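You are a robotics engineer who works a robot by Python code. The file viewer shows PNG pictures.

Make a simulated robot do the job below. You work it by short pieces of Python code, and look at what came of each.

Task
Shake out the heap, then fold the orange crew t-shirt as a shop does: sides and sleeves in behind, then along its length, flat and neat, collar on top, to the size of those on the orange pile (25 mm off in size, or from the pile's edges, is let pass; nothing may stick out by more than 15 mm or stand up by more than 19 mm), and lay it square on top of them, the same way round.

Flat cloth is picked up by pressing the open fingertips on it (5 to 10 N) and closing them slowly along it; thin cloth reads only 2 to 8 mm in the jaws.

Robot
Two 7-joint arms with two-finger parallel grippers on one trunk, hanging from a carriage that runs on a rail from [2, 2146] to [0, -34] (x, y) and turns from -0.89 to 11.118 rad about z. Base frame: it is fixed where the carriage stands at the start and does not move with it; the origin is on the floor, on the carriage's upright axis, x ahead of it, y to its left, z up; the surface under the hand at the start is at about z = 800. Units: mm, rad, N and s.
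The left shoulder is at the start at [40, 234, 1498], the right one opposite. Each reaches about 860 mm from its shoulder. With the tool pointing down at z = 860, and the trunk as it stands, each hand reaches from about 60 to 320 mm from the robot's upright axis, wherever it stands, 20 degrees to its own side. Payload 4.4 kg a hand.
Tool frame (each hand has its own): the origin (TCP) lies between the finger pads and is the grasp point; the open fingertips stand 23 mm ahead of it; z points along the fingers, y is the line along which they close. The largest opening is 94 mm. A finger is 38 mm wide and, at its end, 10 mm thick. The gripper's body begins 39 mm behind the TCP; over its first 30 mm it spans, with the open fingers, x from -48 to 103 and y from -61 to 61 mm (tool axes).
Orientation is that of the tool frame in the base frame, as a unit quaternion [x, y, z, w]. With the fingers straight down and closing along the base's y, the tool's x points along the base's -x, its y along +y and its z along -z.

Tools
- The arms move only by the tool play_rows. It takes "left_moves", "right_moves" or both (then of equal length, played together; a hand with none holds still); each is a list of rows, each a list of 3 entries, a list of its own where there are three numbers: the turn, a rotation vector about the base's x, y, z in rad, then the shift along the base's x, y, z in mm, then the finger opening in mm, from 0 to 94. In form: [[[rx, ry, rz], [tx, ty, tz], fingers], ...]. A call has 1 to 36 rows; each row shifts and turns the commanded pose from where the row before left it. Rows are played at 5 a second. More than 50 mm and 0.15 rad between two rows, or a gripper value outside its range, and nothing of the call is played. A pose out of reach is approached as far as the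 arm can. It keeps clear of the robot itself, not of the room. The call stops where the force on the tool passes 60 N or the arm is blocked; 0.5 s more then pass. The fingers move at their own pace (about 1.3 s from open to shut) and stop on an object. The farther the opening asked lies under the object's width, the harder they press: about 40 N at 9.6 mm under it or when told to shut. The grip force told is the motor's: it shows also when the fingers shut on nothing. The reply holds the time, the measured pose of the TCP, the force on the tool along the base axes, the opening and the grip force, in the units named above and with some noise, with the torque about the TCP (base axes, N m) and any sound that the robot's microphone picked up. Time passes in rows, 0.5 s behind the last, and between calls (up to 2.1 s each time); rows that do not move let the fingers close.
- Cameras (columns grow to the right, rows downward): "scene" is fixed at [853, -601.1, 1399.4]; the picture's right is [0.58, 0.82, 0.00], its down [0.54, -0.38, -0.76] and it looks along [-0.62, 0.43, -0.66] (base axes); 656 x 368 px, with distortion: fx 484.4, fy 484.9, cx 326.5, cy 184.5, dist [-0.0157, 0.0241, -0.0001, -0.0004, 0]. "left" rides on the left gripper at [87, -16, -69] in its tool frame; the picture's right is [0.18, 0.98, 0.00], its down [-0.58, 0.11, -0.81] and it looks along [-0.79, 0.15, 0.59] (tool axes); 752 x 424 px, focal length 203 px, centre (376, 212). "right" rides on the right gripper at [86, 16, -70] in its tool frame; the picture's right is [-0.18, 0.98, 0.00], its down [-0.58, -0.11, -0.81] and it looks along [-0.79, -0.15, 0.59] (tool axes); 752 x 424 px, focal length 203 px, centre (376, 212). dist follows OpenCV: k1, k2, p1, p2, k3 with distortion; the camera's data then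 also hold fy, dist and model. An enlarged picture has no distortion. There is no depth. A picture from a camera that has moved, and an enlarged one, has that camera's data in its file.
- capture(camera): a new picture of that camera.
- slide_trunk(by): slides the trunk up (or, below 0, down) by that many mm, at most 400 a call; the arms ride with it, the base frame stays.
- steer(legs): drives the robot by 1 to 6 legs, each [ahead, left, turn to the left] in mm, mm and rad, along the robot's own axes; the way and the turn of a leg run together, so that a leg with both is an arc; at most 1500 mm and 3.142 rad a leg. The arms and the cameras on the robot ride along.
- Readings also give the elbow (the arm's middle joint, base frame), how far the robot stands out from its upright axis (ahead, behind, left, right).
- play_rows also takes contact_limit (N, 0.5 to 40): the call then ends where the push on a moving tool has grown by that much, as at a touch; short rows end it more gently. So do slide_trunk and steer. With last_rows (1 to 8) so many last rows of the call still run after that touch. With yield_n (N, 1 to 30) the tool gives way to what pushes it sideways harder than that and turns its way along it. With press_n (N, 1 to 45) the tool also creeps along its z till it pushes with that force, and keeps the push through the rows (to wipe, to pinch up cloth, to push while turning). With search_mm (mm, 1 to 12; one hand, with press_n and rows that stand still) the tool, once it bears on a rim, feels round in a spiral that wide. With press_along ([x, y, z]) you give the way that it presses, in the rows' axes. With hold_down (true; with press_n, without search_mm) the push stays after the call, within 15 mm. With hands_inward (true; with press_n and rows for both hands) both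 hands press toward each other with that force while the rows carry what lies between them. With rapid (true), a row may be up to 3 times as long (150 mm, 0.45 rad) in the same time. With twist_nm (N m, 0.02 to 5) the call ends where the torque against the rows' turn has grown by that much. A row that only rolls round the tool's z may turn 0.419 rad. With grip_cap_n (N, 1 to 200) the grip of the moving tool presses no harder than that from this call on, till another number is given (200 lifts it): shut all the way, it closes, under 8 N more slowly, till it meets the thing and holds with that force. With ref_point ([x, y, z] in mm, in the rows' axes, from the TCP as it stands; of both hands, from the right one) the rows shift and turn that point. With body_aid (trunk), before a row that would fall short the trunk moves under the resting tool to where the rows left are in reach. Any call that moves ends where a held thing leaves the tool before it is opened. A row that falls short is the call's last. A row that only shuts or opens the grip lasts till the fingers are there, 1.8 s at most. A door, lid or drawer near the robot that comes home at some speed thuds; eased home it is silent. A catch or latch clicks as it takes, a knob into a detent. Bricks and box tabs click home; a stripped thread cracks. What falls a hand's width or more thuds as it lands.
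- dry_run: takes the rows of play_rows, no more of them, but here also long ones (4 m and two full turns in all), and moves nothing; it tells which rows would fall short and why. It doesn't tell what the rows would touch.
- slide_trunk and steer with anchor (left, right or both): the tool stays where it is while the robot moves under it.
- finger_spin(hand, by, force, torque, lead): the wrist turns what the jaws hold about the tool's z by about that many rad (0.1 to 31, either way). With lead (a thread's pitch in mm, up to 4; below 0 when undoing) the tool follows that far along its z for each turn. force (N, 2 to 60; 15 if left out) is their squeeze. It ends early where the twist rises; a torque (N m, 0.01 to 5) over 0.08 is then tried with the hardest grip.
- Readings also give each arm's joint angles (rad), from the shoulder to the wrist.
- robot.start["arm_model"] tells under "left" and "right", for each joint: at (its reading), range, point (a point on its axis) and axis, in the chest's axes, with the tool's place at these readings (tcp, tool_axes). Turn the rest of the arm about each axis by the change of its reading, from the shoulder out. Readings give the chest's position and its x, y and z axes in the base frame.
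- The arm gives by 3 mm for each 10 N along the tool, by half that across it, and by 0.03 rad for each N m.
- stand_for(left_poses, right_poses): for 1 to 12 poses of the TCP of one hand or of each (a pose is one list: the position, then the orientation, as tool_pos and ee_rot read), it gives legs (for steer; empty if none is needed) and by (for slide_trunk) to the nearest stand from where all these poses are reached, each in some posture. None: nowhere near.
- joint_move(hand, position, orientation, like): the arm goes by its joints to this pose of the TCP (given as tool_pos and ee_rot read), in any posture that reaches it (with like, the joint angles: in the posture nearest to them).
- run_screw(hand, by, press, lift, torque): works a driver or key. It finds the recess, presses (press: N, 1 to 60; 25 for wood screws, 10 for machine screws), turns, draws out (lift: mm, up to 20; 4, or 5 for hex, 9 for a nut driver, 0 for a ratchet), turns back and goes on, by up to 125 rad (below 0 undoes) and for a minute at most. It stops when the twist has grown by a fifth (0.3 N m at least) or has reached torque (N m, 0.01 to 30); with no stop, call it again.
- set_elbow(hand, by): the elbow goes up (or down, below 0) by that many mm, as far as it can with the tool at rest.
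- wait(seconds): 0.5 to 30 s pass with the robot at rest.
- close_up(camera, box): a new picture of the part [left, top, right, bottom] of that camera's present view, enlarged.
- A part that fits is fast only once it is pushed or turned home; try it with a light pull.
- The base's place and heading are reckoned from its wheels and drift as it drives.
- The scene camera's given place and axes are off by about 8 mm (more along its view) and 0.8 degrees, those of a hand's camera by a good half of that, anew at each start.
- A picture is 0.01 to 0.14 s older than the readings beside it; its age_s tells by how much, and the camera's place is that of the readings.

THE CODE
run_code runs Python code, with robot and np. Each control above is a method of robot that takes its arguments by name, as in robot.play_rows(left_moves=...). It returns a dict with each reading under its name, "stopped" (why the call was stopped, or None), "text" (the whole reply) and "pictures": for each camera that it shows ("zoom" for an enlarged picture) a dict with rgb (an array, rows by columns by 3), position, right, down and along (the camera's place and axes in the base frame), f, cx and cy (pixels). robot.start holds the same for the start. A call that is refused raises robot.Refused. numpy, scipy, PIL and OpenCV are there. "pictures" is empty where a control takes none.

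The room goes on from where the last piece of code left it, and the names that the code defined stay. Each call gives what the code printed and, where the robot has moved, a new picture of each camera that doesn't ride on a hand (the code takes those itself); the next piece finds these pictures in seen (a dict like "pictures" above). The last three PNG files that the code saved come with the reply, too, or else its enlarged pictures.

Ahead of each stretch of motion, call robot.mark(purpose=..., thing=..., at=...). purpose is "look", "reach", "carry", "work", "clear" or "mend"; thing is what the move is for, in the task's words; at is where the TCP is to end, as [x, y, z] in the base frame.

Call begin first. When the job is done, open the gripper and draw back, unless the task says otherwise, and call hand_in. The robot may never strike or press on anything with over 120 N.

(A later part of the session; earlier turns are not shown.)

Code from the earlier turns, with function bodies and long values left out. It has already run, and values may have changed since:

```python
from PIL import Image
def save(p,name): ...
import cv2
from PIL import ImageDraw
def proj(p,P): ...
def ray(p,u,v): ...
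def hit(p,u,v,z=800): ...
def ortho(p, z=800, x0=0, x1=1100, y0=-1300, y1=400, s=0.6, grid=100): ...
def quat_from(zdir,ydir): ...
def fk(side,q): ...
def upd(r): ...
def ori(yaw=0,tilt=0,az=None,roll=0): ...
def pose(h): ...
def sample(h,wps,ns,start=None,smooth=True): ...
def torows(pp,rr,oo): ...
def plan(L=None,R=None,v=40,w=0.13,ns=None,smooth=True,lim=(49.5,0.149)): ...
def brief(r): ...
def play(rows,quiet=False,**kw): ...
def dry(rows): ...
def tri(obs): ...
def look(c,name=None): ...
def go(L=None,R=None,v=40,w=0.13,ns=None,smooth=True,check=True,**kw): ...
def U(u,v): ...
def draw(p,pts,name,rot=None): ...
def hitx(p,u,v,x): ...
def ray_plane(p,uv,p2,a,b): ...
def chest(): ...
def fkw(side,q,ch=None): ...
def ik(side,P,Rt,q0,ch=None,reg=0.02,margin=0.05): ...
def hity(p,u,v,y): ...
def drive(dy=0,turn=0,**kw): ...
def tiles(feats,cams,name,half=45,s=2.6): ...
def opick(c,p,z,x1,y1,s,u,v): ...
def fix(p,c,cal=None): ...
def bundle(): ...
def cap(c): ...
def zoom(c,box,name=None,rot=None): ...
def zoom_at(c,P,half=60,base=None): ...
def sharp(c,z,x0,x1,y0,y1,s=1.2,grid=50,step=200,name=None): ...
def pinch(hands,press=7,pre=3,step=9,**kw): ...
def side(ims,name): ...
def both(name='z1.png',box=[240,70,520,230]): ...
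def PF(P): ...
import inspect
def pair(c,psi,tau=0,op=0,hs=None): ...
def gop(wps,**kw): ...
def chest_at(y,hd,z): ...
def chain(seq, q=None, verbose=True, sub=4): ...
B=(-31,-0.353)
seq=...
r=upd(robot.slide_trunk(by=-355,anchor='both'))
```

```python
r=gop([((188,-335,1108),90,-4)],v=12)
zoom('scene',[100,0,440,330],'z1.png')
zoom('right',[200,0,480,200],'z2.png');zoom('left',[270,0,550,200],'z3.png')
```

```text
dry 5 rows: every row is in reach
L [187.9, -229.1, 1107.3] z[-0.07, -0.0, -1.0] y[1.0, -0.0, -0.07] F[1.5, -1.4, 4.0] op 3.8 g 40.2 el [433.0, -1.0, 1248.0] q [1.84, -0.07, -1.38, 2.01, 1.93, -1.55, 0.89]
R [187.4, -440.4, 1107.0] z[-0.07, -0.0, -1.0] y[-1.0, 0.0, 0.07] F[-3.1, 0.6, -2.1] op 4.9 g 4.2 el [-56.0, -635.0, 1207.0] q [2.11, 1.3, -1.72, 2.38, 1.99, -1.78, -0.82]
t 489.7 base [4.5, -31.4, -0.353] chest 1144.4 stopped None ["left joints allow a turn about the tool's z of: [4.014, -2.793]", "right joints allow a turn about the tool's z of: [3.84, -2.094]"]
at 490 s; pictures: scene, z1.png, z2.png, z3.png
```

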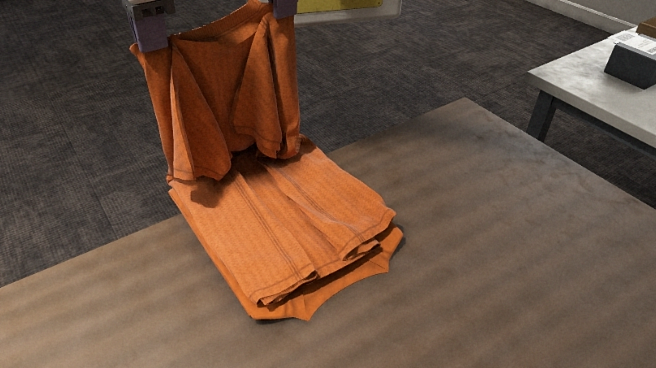

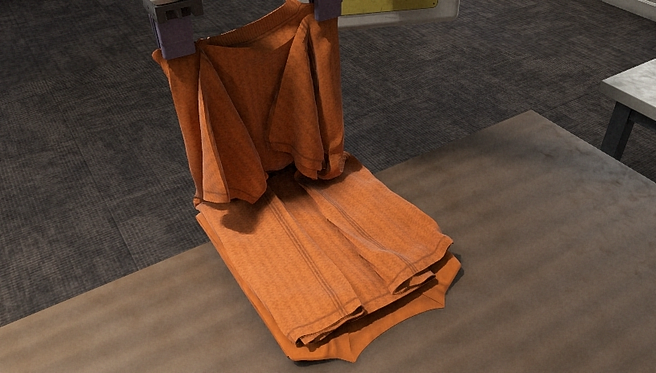

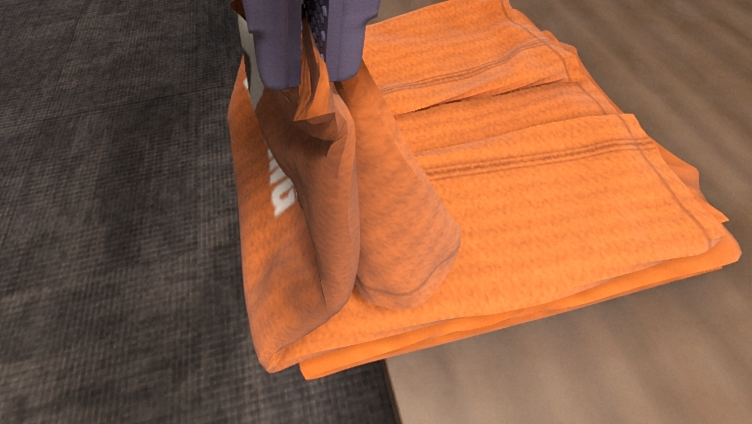

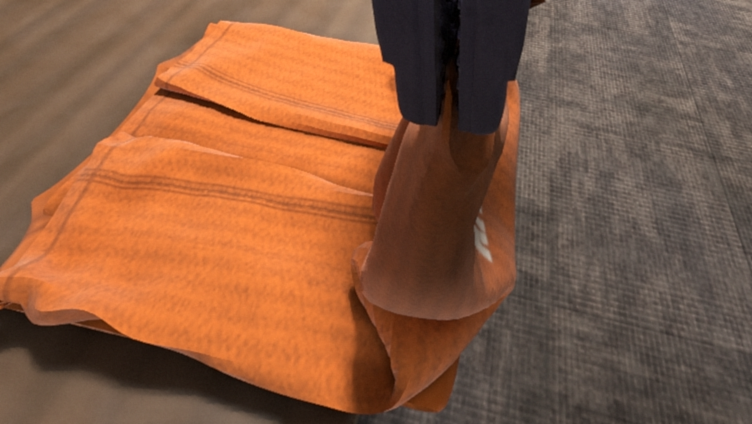

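```python
robot.mark(purpose='work',thing='orange crew t-shirt, length fold',at=[503,-441,862])
r=gop([((232,-335,1070),90,-7),((300,-335,1006),90,-13),((370,-335,943),90,-22),((430,-335,897),90,-30),((470,-335,882),90,-34)],v=[13,16,16,14,10],w=0.08)
zoom('scene',[130,60,470,340],'z1.png')
look('left');look('right')
```

```text
dry 28 rows: every row is in reach
L [470.2, -228.8, 881.8] z[-0.56, 0.0, -0.83] y[0.83, -0.0, -0.56] F[-0.4, 0.0, 1.0] op 3.8 g 40.0 el [470.0, 83.0, 1054.0] q [1.32, 0.17, -1.53, 1.2, 1.92, -1.6, -0.21]
R [470.5, -440.3, 882.5] z[-0.55, 0.0, -0.83] y[-0.83, -0.0, 0.55] F[-6.6, -0.9, 1.3] op 4.9 g 4.3 el [255.0, -493.0, 1124.0] q [1.54, 0.38, -1.95, 1.02, 1.91, -1.79, -1.32]
t 496.2 base [4.5, -31.4, -0.353] chest 1147.2 stopped None ["left joints allow a turn about the tool's z of: [2.793, -3.665]", "right joints allow a turn about the tool's z of: [4.363, -1.571]"]
at 496 s; pictures: scene, z1.png, left.png, right.png
```

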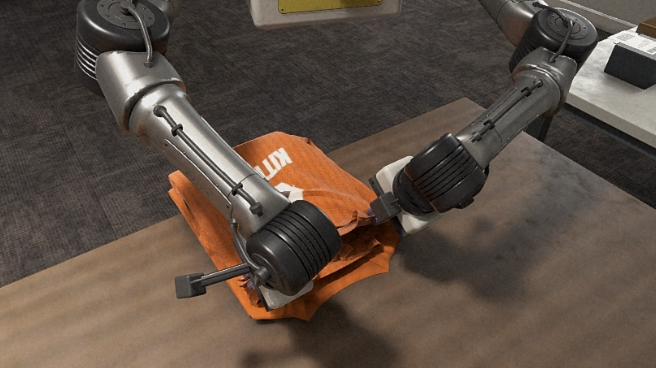

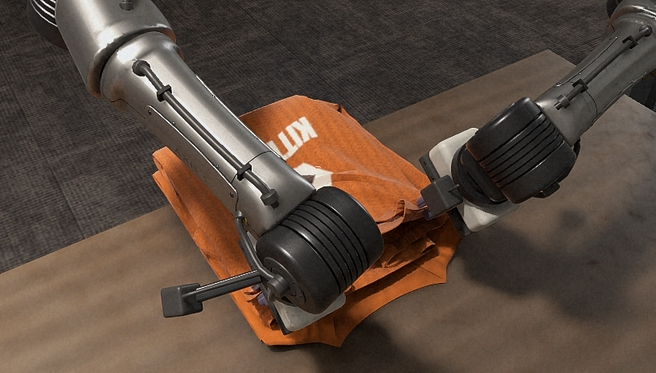

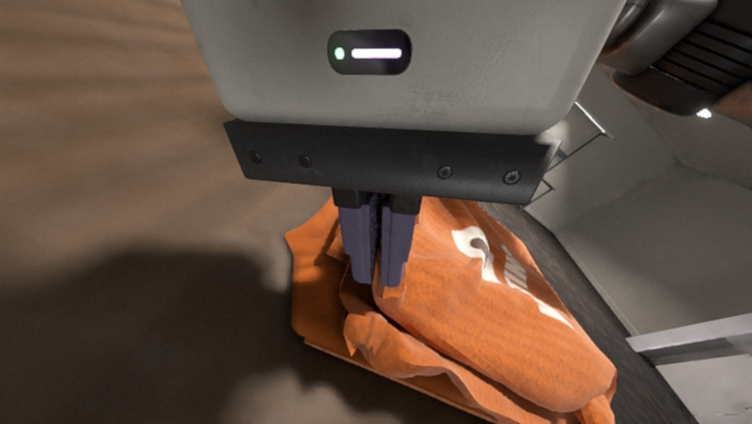

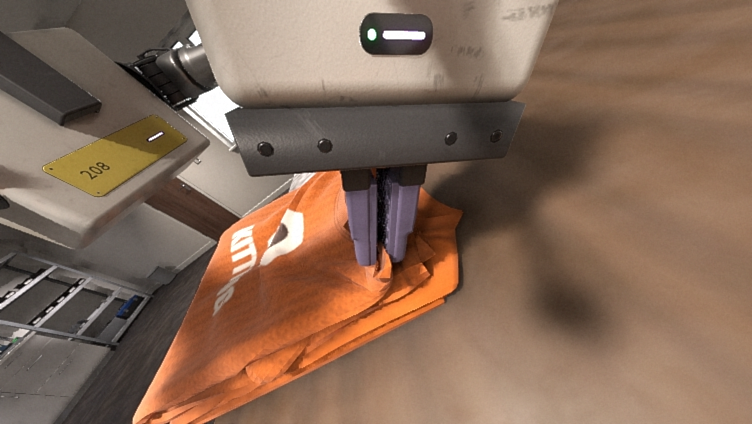

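```python
sharp('scene',830,130,620,-540,-130,s=1.8,name='z1.png')
zoom('right',[230,0,650,240],'z2.png');zoom('left',[110,0,490,240],'z3.png')
```

```text
at 496 s; pictures: z1.png, z2.png, z3.png
```

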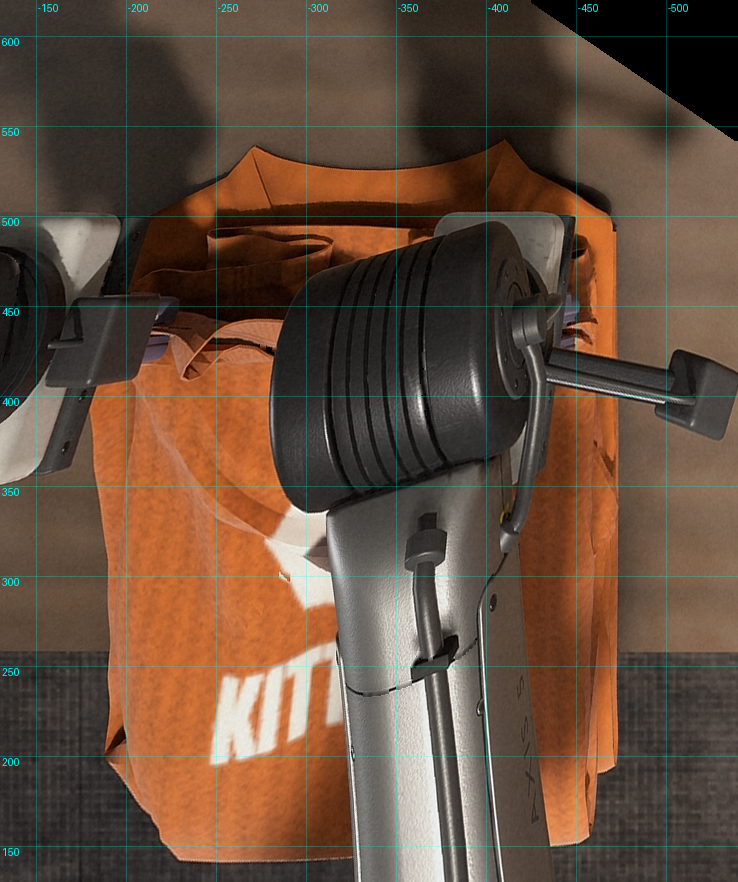

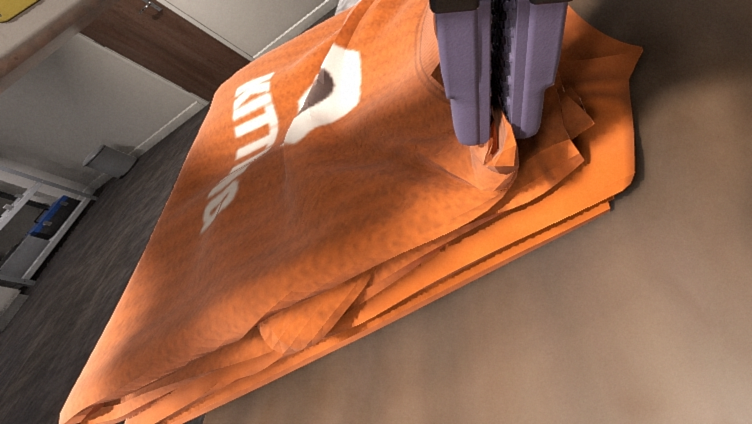

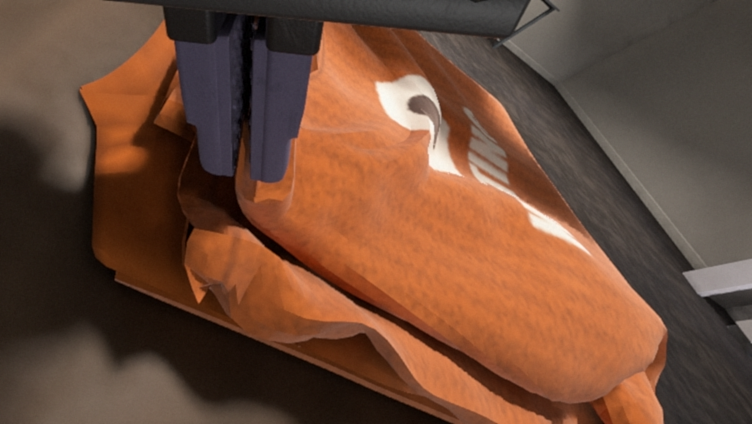

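```python
r=gop([((500,-335,872),90,-35,0,107),((513,-335,861),90,-35,0,107.5)],v=[7,6],w=0.08)
sharp('scene',835,130,620,-540,-130,s=1.8,name='z1.png')
zoom('right',[230,0,650,240],'z2.png');zoom('left',[110,0,490,240],'z3.png')
```

```text
dry 8 rows: every row is in reach
L [512.3, -227.9, 861.1] z[-0.57, 0.0, -0.82] y[0.82, -0.0, -0.57] F[3.7, -2.9, 0.7] op 3.8 g 40.2 el [462.0, 61.0, 1047.0] q [1.3, 0.11, -1.52, 0.96, 1.9, -1.66, -0.38]
R [512.5, -443.0, 860.9] z[-0.58, -0.0, -0.82] y[-0.82, 0.0, 0.58] F[-5.0, 0.7, 3.4] op 5.2 g 5.2 el [294.0, -421.0, 1087.0] q [1.44, 0.16, -1.96, 0.56, 1.87, -1.87, -1.54]
t 498.4 base [4.5, -31.4, -0.353] chest 1147.2 stopped None ["left joints allow a turn about the tool's z of: [2.618, -3.491]", "right joints allow a turn about the tool's z of: [4.538, -1.396]"]
at 499 s; pictures: scene, z1.png, z2.png, z3.png
```

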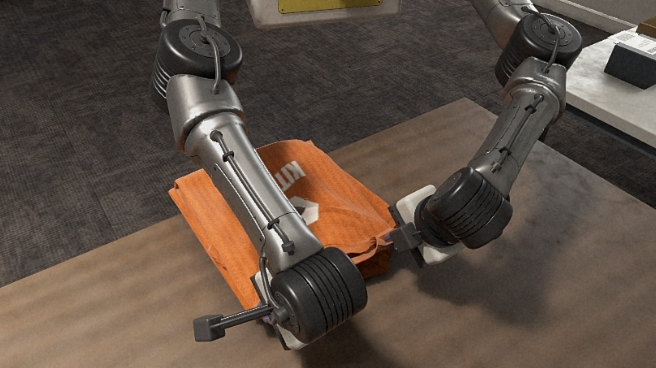

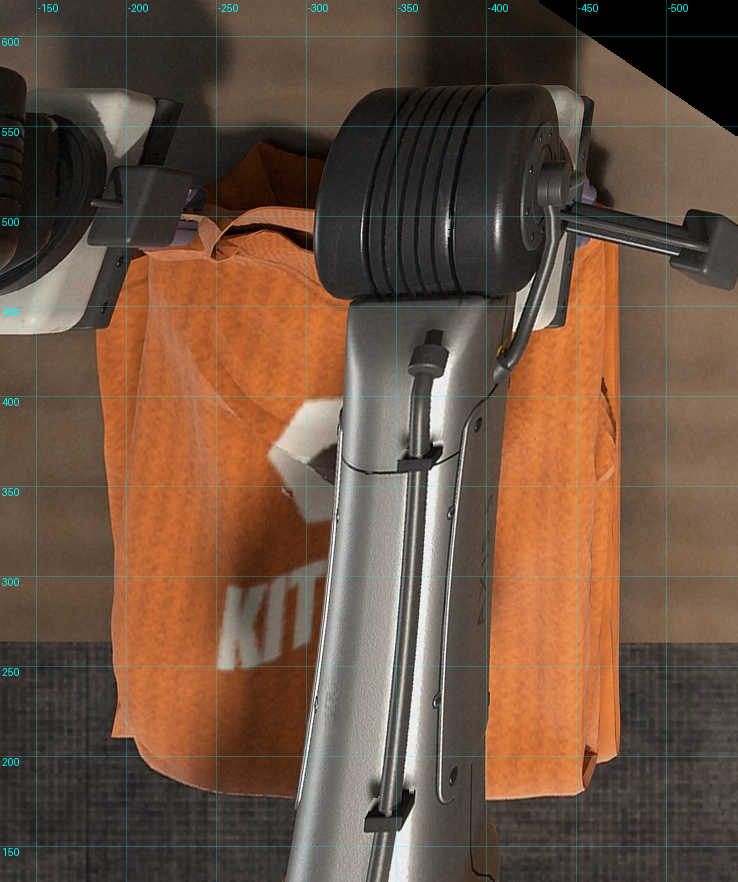

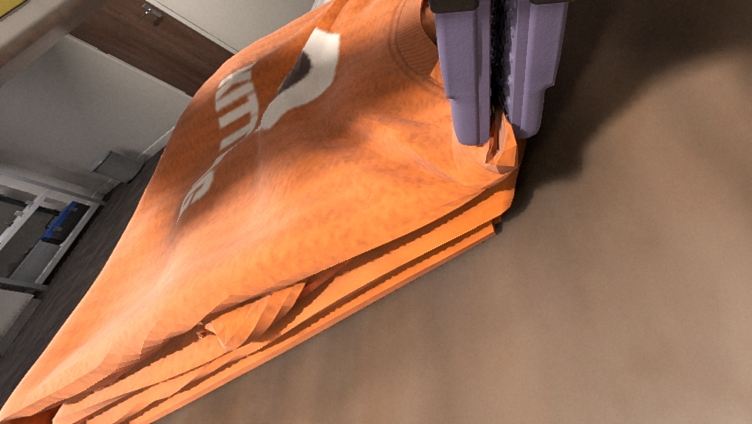

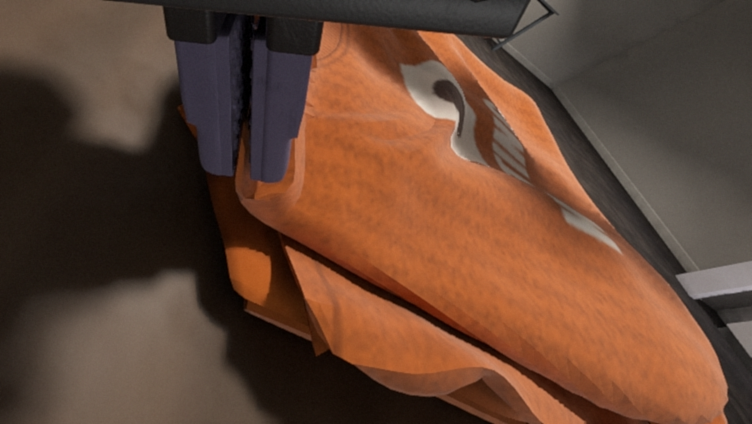

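```python
zs=zoom('scene',[240,130,400,260],'z1.png')
zr=zoom('right',[400,60,600,260],'z2.png');zl=zoom('left',[130,60,370,240],'z3.png')
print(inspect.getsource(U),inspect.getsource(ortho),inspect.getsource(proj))
```

```text
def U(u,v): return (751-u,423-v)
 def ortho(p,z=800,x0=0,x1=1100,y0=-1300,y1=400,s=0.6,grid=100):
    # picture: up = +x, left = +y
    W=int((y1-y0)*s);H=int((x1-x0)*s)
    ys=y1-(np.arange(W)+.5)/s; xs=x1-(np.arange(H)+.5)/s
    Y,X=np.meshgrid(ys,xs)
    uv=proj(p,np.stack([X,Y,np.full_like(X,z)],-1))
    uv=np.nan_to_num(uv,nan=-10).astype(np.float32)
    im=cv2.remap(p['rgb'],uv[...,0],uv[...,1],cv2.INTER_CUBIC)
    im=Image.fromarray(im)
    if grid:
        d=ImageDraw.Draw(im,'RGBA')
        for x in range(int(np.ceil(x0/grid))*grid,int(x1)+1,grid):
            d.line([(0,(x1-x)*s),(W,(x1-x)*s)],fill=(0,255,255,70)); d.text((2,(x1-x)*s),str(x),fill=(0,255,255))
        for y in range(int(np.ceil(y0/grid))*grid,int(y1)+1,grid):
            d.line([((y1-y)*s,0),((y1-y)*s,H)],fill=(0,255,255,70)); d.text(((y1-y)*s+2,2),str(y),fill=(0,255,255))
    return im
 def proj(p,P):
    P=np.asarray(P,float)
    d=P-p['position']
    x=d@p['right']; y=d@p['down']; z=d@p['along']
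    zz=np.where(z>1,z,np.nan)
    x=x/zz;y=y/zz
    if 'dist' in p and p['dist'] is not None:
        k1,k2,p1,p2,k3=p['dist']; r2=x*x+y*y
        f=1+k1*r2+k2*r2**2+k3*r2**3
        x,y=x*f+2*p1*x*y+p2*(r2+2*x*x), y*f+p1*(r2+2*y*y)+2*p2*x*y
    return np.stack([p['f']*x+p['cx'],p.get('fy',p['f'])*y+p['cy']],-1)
at 499 s; pictures: z1.png, z2.png, z3.png
```

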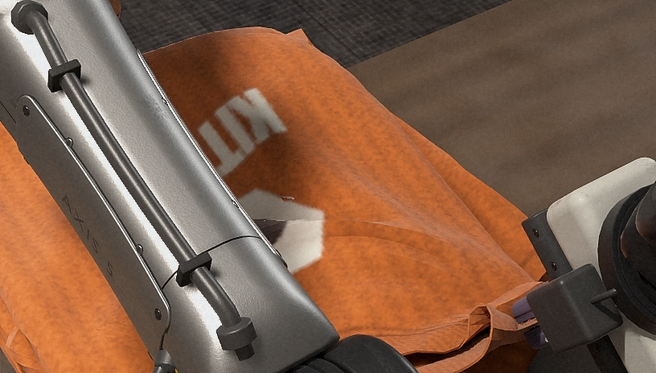

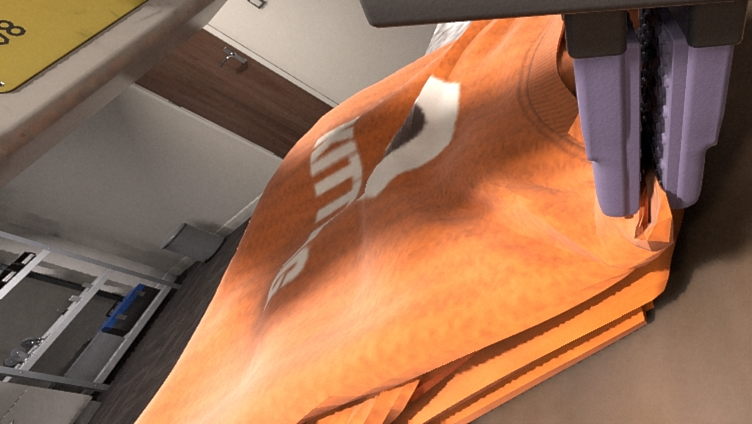

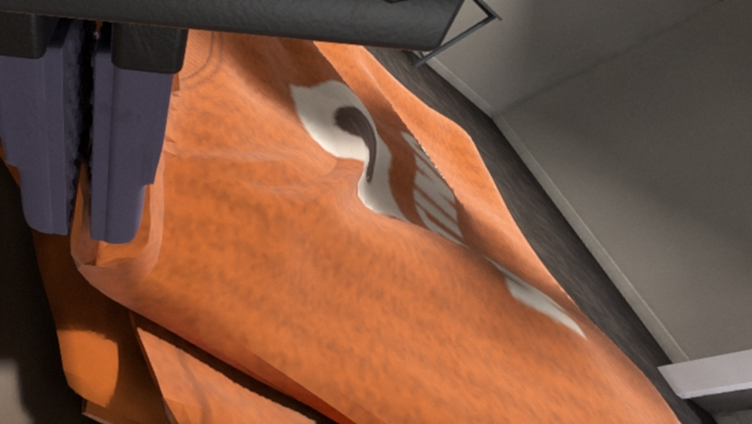

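```python
print('K bottom-left',tri([(zs,257,88),(zr,*U(312,158)),(zl,*U(585,336))]))
print('K top-left',tri([(zs,287,130),(zr,*U(358,117)),(zl,*U(508,282))]))
print('K bl s-r',tri([(zs,257,88),(zr,*U(312,158))]),'K tl',tri([(zs,287,130),(zr,*U(358,117))]))
print('logo left corners',tri([(zs,323,210),(zr,*U(432,76))]),tri([(zs,320,258),(zr,*U(460,84))]))
print(zr['position'],zl['position'])
```

```text
K bottom-left (array([ 273.  , -270.89,  861.11]), [5.933775150715457, 5.376184781827028, 1.3438803428880435])
K top-left (array([ 319.97, -273.25,  861.16]), [0.9465004679753504, 1.490401632903006, 0.673577659324211])
K bl s-r (array([ 268.76, -267.33,  858.07]), [5.388483832736912, 5.388483832736912]) K tl (array([ 320.7 , -273.98,  862.03]), [1.1454951357333227, 1.145495135733282])
logo left corners (array([ 388.42, -291.56,  858.3 ]), [1.2413781570824747, 1.2413781570825135]) (array([ 408.05, -308.47,  848.88]), [0.8773338975252736, 0.8773338975254569])
[ 539.65 -529.91  928.19] [ 545.07 -142.01  924.56]
at 499 s; pictures: none, as the robot has not moved
```

```python
robot.mark(purpose='clear',thing='orange crew t-shirt',at=[350,-520,1020])
r=gop([((513,-335,861),90,-34,34,107.5)],ns=[4])
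L=[((519,-228,878),ori(-90,-24,az=0),40),((505,-215,940),ori(-90,-10,az=0),60),((350,-150,1020),ori(-90,12,az=-90),80)]
R=[((519,-443,878),ori(90,-24,az=0),40),((505,-455,940),ori(90,-10,az=0),60),((350,-530,1020),ori(90,12,az=90),80)]
r=go(L,R,v=[9,22,35])
sharp('scene',845,130,620,-540,-130,s=1.8,name='z1.png')
look('left');look('right')
```

```text
dry 4 rows: every row is in reach
L [513.9, -227.4, 861.2] z[-0.56, -0.01, -0.83] y[0.83, 0.0, -0.56] F[3.0, -1.2, 1.4] op 33.9 g 0.0 el [463.0, 63.0, 1048.0] q [1.3, 0.12, -1.52, 0.96, 1.9, -1.65, -0.38]
R [513.4, -443.4, 861.5] z[-0.56, -0.0, -0.83] y[-0.83, 0.0, 0.56] F[-5.5, 0.1, 0.8] op 34.3 g 0.0 el [291.0, -429.0, 1091.0] q [1.45, 0.18, -1.95, 0.6, 1.86, -1.84, -1.52]
t 499.9 base [4.5, -31.4, -0.353] chest 1147.2 stopped None ["left joints allow a turn about the tool's z of: [2.618, -3.491]", "right joints allow a turn about the tool's z of: [4.538, -1.396]"]
dry 11 rows: every row is in reach
L [350.1, -149.4, 1020.3] z[0.0, -0.21, -0.98] y[1.0, 0.01, 0.0] F[3.2, -0.1, 2.2] op 79.4 g 0.0 el [493.0, 178.0, 1171.0] q [1.64, 0.44, -1.53, 2.21, 1.55, -1.41, 0.56]
R [349.2, -528.9, 1019.8] z[0.0, 0.21, -0.98] y[-1.0, -0.0, -0.0] F[-2.3, -1.9, 0.0] op 79.4 g 0.1 el [30.0, -631.0, 1186.0] q [1.83, 1.1, -1.81, 1.77, 1.88, -1.47, -1.28]
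t 502.5 base [4.5, -31.4, -0.353] chest 1143.6 stopped None ["left joints allow a turn about the tool's z of: [3.491, -2.443]", "right joints allow a turn about the tool's z of: [4.363, -1.745]"]
at 502 s; pictures: scene, z1.png, left.png, right.png
```

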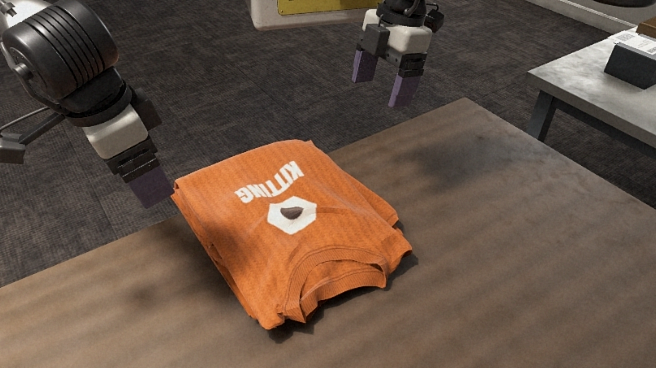

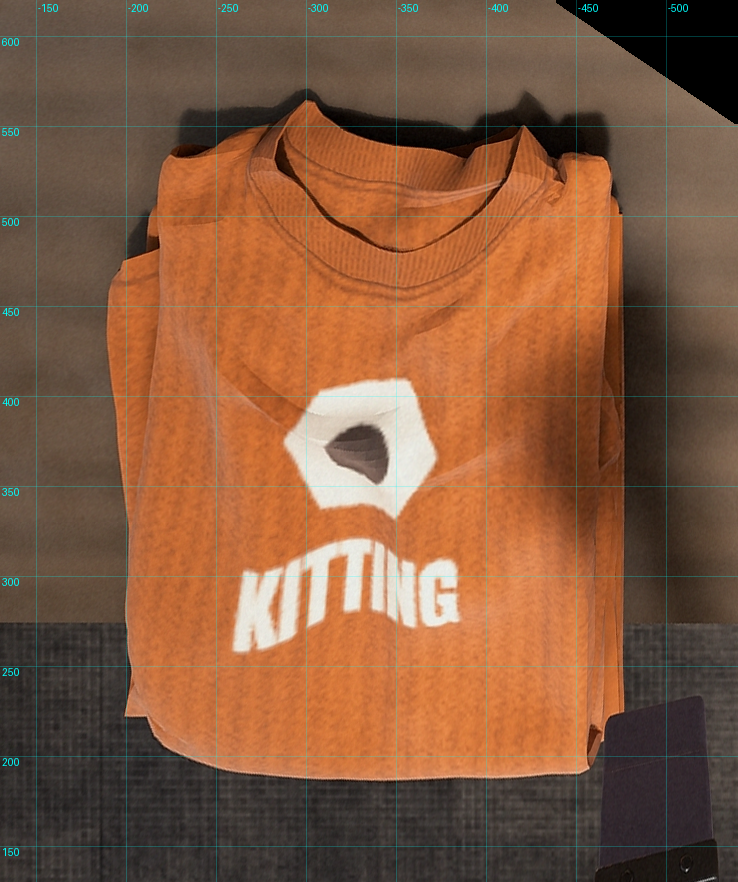

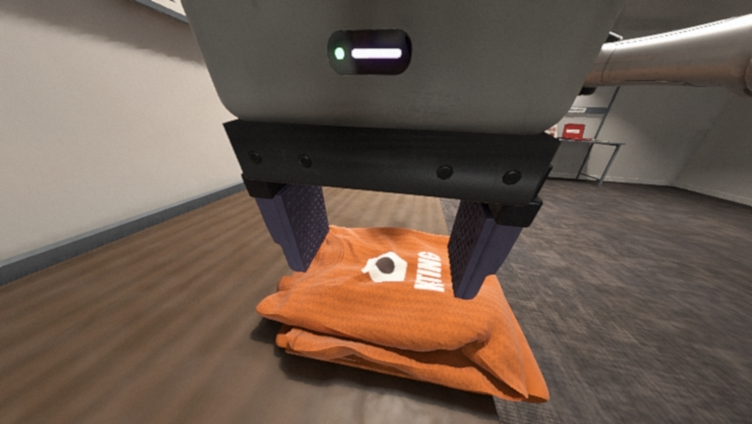

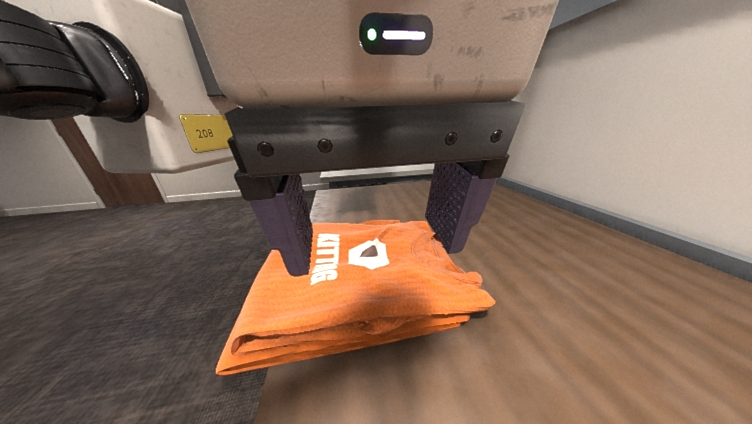

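```python
def views(c,z,x0,x1,y0,y1,step=130):
    base=cap(c); out=[]
    for xa in np.arange(x0,x1,step):
        for ya in np.arange(y0,y1,step):
            p=zoom_at(c,[xa+step/2,ya+step/2,z],step/2+30,base)
            if p is not None: out.append((p,xa,ya,step))
    return out
def warp(V,z,x0,x1,y0,y1,s):
    W=int((y1-y0)*s);H=int((x1-x0)*s); A=np.zeros((H,W,3),np.float32)
    ys=y1-(np.arange(W)+.5)/s; xs=x1-(np.arange(H)+.5)/s
    for p,xa,ya,st in V:
        ii=np.where((xs>=xa)&(xs<xa+st))[0]; jj=np.where((ys>=ya)&(ys<ya+st))[0]
        if len(ii)==0 or len(jj)==0: continue
        Y,X=np.meshgrid(ys[jj],xs[ii]); Z=z[np.ix_(ii,jj)] if np.ndim(z) else np.full_like(X,z)
        uv=np.nan_to_num(proj(p,np.stack([X,Y,Z],-1)),nan=-10).astype(np.float32)
        A[np.ix_(ii,jj)]=cv2.remap(p['rgb'],uv[...,0],uv[...,1],cv2.INTER_LINEAR)
    return A
def sweep(Vs,box,zs,s=1.0,sig=7,pairs=None):
    C=[]
    for z in zs:
        G=[];M=[]
        for V in Vs:
            A=warp(V,z,*box,s); g=np.log(A.sum(2)+20); m=((A[...,0]>A[...,2]+5)&(A.sum(2)>60)).astype(np.float32)
            g=cv2.GaussianBlur(g,(0,0),0.9*s)-cv2.GaussianBlur(g,(0,0),4*s)
            g=g/np.sqrt(cv2.GaussianBlur(g*g,(0,0),4*s)+1e-5)
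            G.append(g*m);M.append(m)
        c=0
        for i,j in (pairs or [(i,j) for i in range(len(Vs)) for j in range(i)]):
            c=c+cv2.GaussianBlur(G[i]*G[j],(0,0),sig*s)
        C.append(c)
    C=np.array(C); k=C.argmax(0)
    return np.array(zs)[k],C.max(0),C
def show_h(Hh,conf,box,name,lo=815,hi=880,thr=0.25,s=1.0,up=2):
    im=cv2.applyColorMap(np.clip((Hh-lo)/(hi-lo)*255,0,255).astype(np.uint8),cv2.COLORMAP_JET)[...,::-1].copy(); im[conf<thr]=0
    im=Image.fromarray(im).resize((im.shape[1]*up,im.shape[0]*up),0); d=ImageDraw.Draw(im)
    for i in range(15,Hh.shape[0],int(25*s)):
        for j in range(10,Hh.shape[1],int(25*s)):
            if conf[i,j]>thr: d.text((j*up-8,i*up-5),'%d'%(Hh[i,j]-800),fill=(0,0,0))
    for x in range(int(np.ceil(box[0]/50))*50,box[1],50): d.text((0,(box[1]-x)*s*up),str(x),fill=(255,255,255))
    for y in range(int(np.ceil(box[2]/50))*50,box[3],50): d.text(((box[3]-y)*s*up,0),str(y),fill=(255,255,255))
    im.save(name); return im
box=(160,580,-490,-170)
Vs=[views(c,845,*box,step=110) for c in('scene','left','right')]
Hh,conf,C=sweep(Vs,box,np.arange(812,890,1.5))
a=show_h(Hh,conf,box,'z1.png')
zoom('left',[190,0,510,220],'z2.png');zoom('right',[240,30,550,220],'z3.png')
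```

```text
at 502 s; pictures: z1.png, z2.png, z3.png
```

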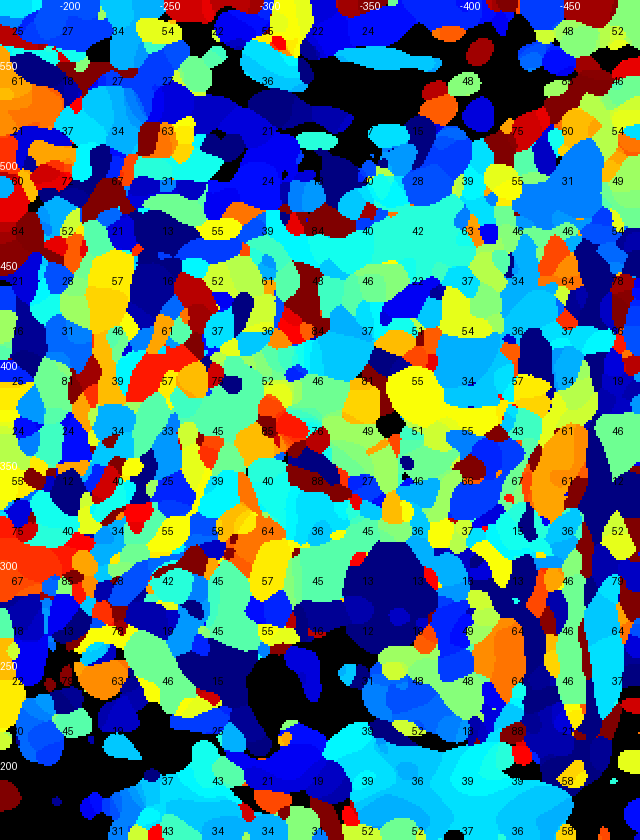

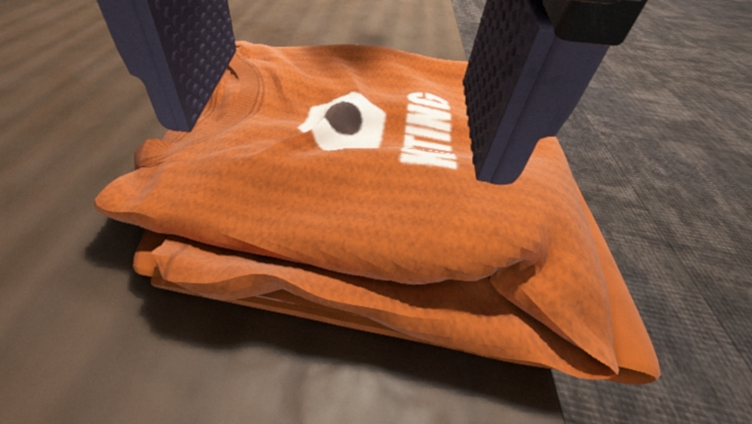

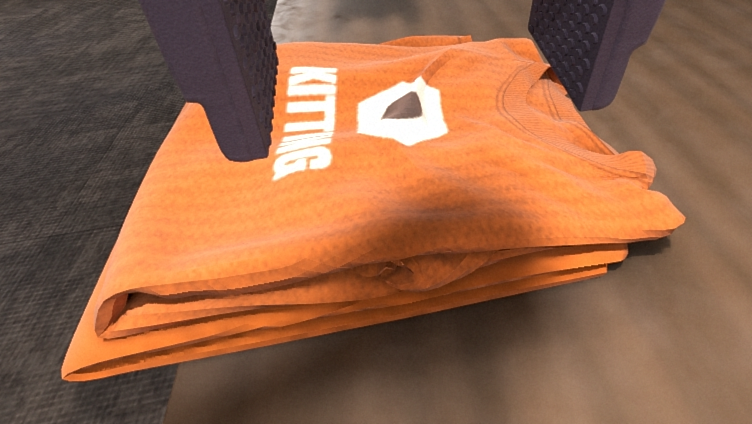

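```python
zl=zoom('left',[190,0,510,220],'z2.png');zr=zoom('right',[240,30,550,220],'z3.png')
zs=zoom('scene',[160,125,430,345]); Image.fromarray(zs['rgb']).resize((1312,746),Image.BICUBIC).save('z1.png'); print(zs['rgb'].shape)
```

```text
(373, 656, 3)
at 502 s; pictures: z2.png, z3.png, z1.png
```

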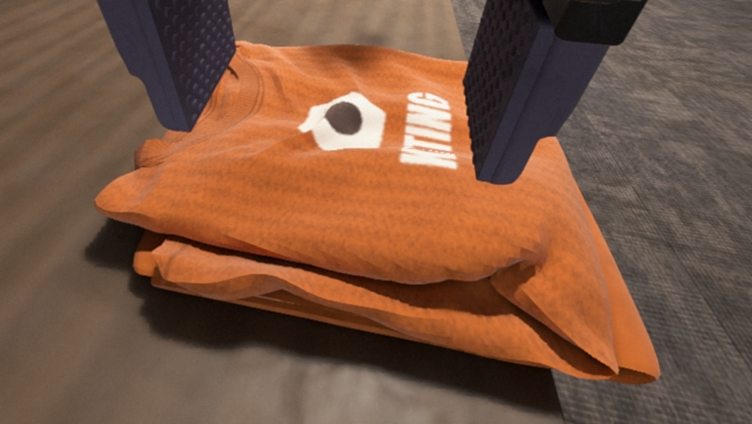

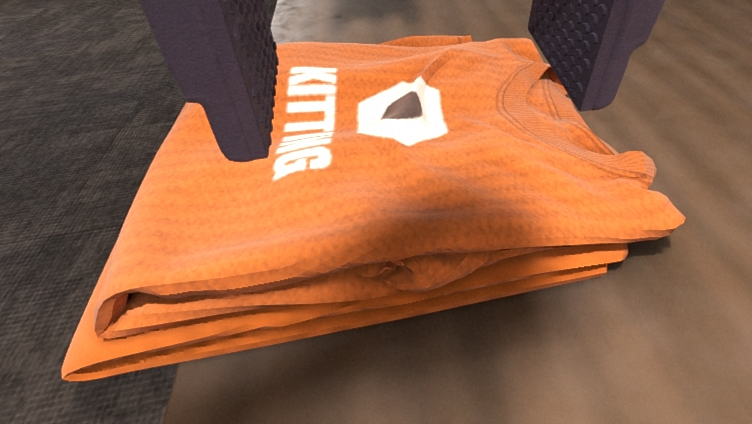

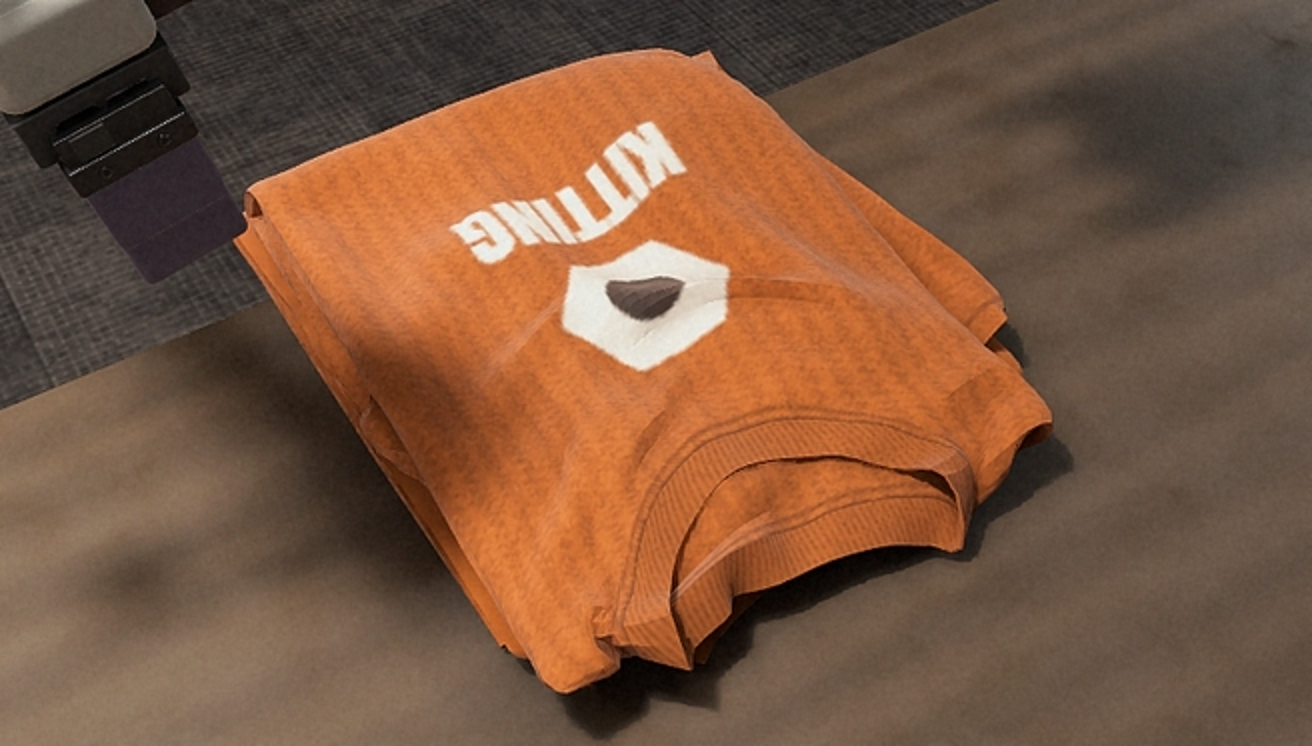

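```python
def T3(n,s=None,l=None,r=None):
    o=[]
    if s: o.append((zs,s[0]/2,s[1]/2))
    if l: o.append((zl,*U(*l)))
    if r: o.append((zr,*U(*r)))
    X,e=tri(o); print(n,X.round(),np.round(e,1))
T3('K bl',(652,122),(456,167),(291,68))
T3('K tl',(686,171),(401,161),(339,69))
T3('G br',(452,226),None,(274,180))
T3('logo top r',(642,371),(300,128),(447,131))
T3('logo b l',(652,240),(380,147),(359,103))
T3('L shoulder',(1052,420),(96,204))
T3('R shoulder',(562,692),None,(685,219))
T3('L hem corner',(1004,310),(160,246))
T3('L fold corner',(710,52),(617,372))
T3('R fold corner',(247,193),None,(98,312))
T3('R slab corner',(234,238),None,(62,375))
T3('R slab sh',(500,645),None,(607,270))
T3('R collar tip',(690,668),None,(652,165))
for n,p,uv in [('slab L corner',zl,(659,376)),('slab L sh',zl,(135,268)),('slab R corner',zr,(62,375)),('slab R sh',zr,(627,255))]:
    print(n,hit(p,*U(*uv),813).round())
for uv in[(530,262),(548,240),(490,275),(420,278),(330,268),(230,245),(400,230),(450,220),(330,220)]:
    print(uv,[np.round(hit(zl,*U(*uv),z)) for z in(840,855,870)])
```

```text
K bl [ 280. -271.  865.] [1.6 1.  2.3]
K tl [ 319. -274.  860.] [1.5 1.  1.6]
G br [ 272. -382.  844.] [1.7 1.7]
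logo top r [ 402. -340.  826.] [10.8  9.8  4.2]
logo b l [ 334. -304.  842.] [2.  0.6 1.9]
L shoulder [ 526. -214.  831.] [0.3 0.3]
R shoulder [ 524. -461.  834.] [2.6 2.6]
L hem corner [ 464. -191.  837.] [1.6 1.6]
L fold corner [ 203. -186.  826.] [0.3 0.3]
R fold corner [ 194. -457.  845.] [1.5 1.5]
R slab corner [ 167. -461.  802.] [5.9 5.9]
R slab sh [ 474. -464.  806.] [2.6 2.6]
R collar tip [ 539. -412.  829.] [3.8 3.8]
slab L corner [ 174. -196.  813.]
slab L sh [ 482. -190.  813.]
slab R corner [ 169. -463.  813.]
slab R sh [ 488. -459.  813.]
(530, 262) [array([ 238., -228.,  840.]), array([ 244., -216.,  855.]), array([ 251., -205.,  870.])]
(548, 240) [array([ 222., -246.,  840.]), array([ 229., -233.,  855.]), array([ 237., -221.,  870.])]
(490, 275) [array([ 263., -215.,  840.]), array([ 268., -204.,  855.]), array([ 273., -193.,  870.])]
(420, 278) [array([ 304., -204.,  840.]), array([ 307., -194.,  855.]), array([ 309., -184.,  870.])]
(330, 268) [array([ 357., -199.,  840.]), array([ 355., -189.,  855.]), array([ 354., -180.,  870.])]
(230, 245) [array([ 419., -200.,  840.]), array([ 414., -190.,  855.]), array([ 409., -181.,  870.])]
(400, 230) [array([ 316., -233.,  840.]), array([ 318., -221.,  855.]), array([ 319., -209.,  870.])]
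(450, 220) [array([ 283., -247.,  840.]), array([ 287., -235.,  855.]), array([ 290., -222.,  870.])]
(330, 220) [array([ 362., -230.,  840.]), array([ 361., -219.,  855.]), array([ 359., -207.,  870.])]
at 502 s; pictures: none, as the robot has not moved
```

```python
robot.mark(purpose='work',thing='orange crew t-shirt, pat flat',at=[315,-252,855])
r=go(L=[((320,-245,925),ori(-90,0),70),((315,-252,868),None,70)],v=[35,18])
r=play({'left':[[[0,0,0],[0,0,0],70]]*8},press_n=8)
zoom('scene',[160,125,430,345],'z1.png'); look('left');zoom('right',[240,30,550,220],'z3.png')
```

```text
dry 8 rows: every row is in reach
L [315.4, -252.3, 867.9] z[-0.0, -0.0, -1.0] y[1.0, -0.0, -0.0] F[1.8, -0.4, 4.8] op 69.6 g 0.1 el [462.0, 34.0, 1092.0] q [1.45, 0.04, -1.78, 1.8, 1.4, -1.39, 0.57]
R [350.3, -529.5, 1019.5] z[-0.0, 0.21, -0.98] y[-1.0, -0.0, 0.0] F[-3.1, -1.8, -0.8] op 79.4 g 0.1 el [31.0, -631.0, 1186.0] q [1.82, 1.09, -1.81, 1.76, 1.88, -1.48, -1.28]
t 504.5 base [4.5, -31.4, -0.353] chest 1143.4 stopped None ["left joints allow a turn about the tool's z of: [3.491, -2.618]"]
L [315.2, -252.4, 863.6] z[-0.0, -0.0, -1.0] y[1.0, -0.0, -0.0] F[2.8, -1.0, 4.2] op 69.6 g 0.0 el [462.0, 34.0, 1089.0] q [1.44, 0.04, -1.78, 1.8, 1.4, -1.39, 0.57]
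R [350.4, -529.5, 1019.5] z[-0.0, 0.21, -0.98] y[-1.0, -0.0, 0.0] F[-3.3, -1.8, -0.7] op 79.4 g 0.0 el [31.0, -631.0, 1186.0] q [1.82, 1.09, -1.81, 1.76, 1.88, -1.48, -1.28]
t 506.6 base [4.5, -31.4, -0.353] chest 1143.3 stopped None ["left joints allow a turn about the tool's z of: [3.491, -2.618]"]
at 507 s; pictures: scene, z1.png, left.png, z3.png
```

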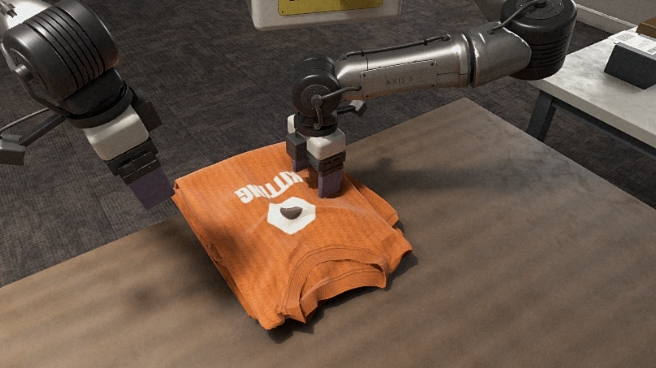

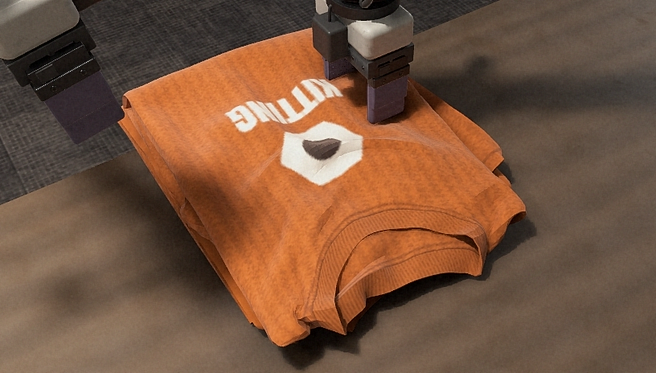

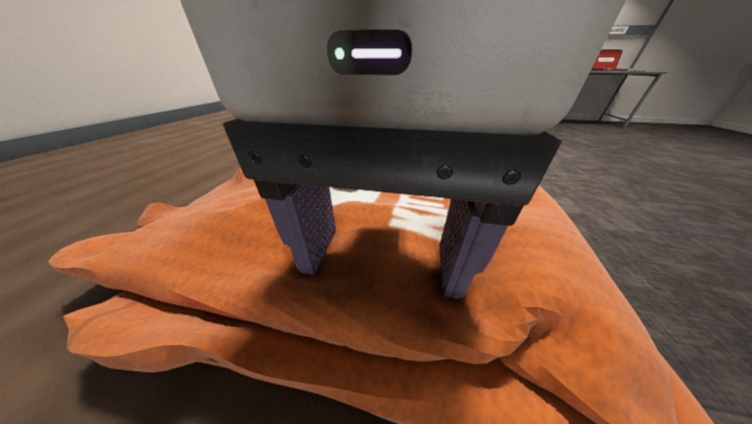

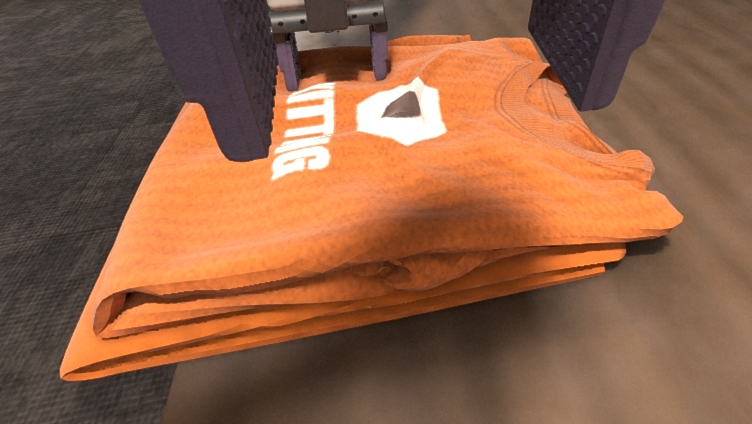

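```python
r=play({'left':[[[0,0,0],[0,0,0],70]]*12},press_n=12)
r=go(L=[((315,-245,925),None,70)],v=25)
zs=zoom('scene',[160,125,430,345],'z1.png'); zl=look('left');zr=zoom('right',[240,30,550,220],'z3.png')
```

```text
L [314.8, -253.1, 854.8] z[-0.0, -0.01, -1.0] y[1.0, -0.0, -0.0] F[2.4, 1.0, 11.2] op 69.3 g 0.1 el [460.0, 33.0, 1084.0] q [1.43, 0.04, -1.79, 1.79, 1.38, -1.38, 0.57]
R [350.7, -529.6, 1019.6] z[-0.0, 0.21, -0.98] y[-1.0, -0.0, -0.0] F[-3.4, -1.8, -0.8] op 79.4 g 0.0 el [31.0, -631.0, 1186.0] q [1.82, 1.09, -1.81, 1.76, 1.88, -1.48, -1.28]
t 509.2 base [4.5, -31.4, -0.353] chest 1143.4 stopped None ["left joints allow a turn about the tool's z of: [3.491, -2.618]"]
dry 3 rows: every row is in reach
L [315.1, -244.3, 922.2] z[-0.0, -0.0, -1.0] y[1.0, -0.0, -0.0] F[0.9, -0.1, 1.6] op 69.6 g 0.1 el [469.0, 43.0, 1121.0] q [1.52, 0.07, -1.69, 1.87, 1.48, -1.46, 0.58]
R [350.5, -529.3, 1019.6] z[-0.0, 0.21, -0.98] y[-1.0, -0.0, -0.0] F[-2.6, -1.7, -1.0] op 79.4 g 0.1 el [31.0, -631.0, 1186.0] q [1.83, 1.09, -1.81, 1.76, 1.88, -1.48, -1.28]
t 510.3 base [4.5, -31.4, -0.353] chest 1143.3 stopped None ["left joints allow a turn about the tool's z of: [3.491, -2.443]"]
at 510 s; pictures: scene, z1.png, left.png, z3.png
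```

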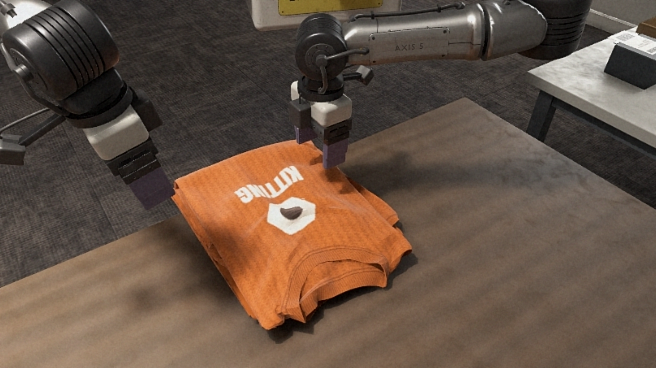

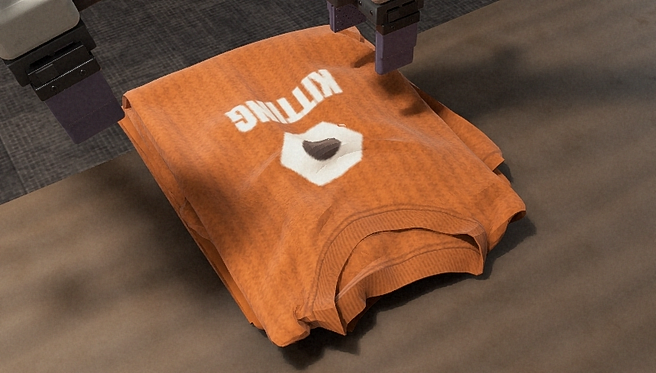

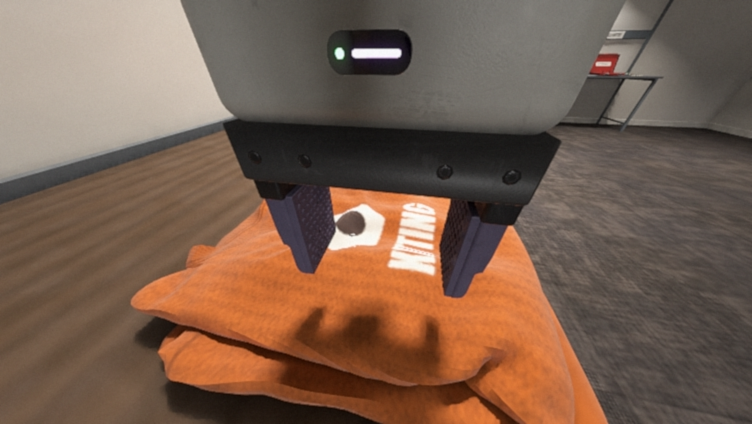

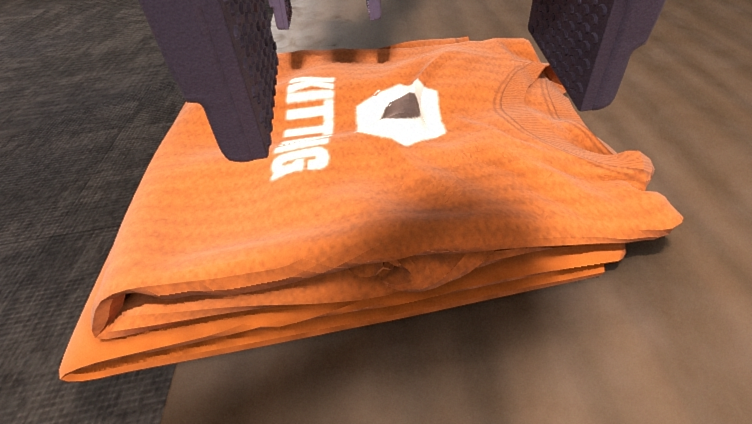

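```python
def T3(n,s=None,l=None,r=None,k=1):
    o=[]
    if s: o.append((zs,s[0]/k,s[1]/k))
    if l: o.append((zl,*U(*l)))
    if r: o.append((zr,*U(*r)))
    X,e=tri(o); print(n,X.round(),np.round(e,1)); return X
T3('K bl',(325,69),(434,274),(290,78))
T3('K tl',(342,92),(388,266),(335,78))
T3('G br',(225,113),(430,207),(270,180))
```

```text
K bl [ 277. -270.  853.] [2.5 0.7 2.7]
K tl [ 315. -273.  850.] [2.  0.7 1.9]
G br [ 272. -383.  844.] [1.6 2.9 3.6]
at 510 s; pictures: none, as the robot has not moved
```

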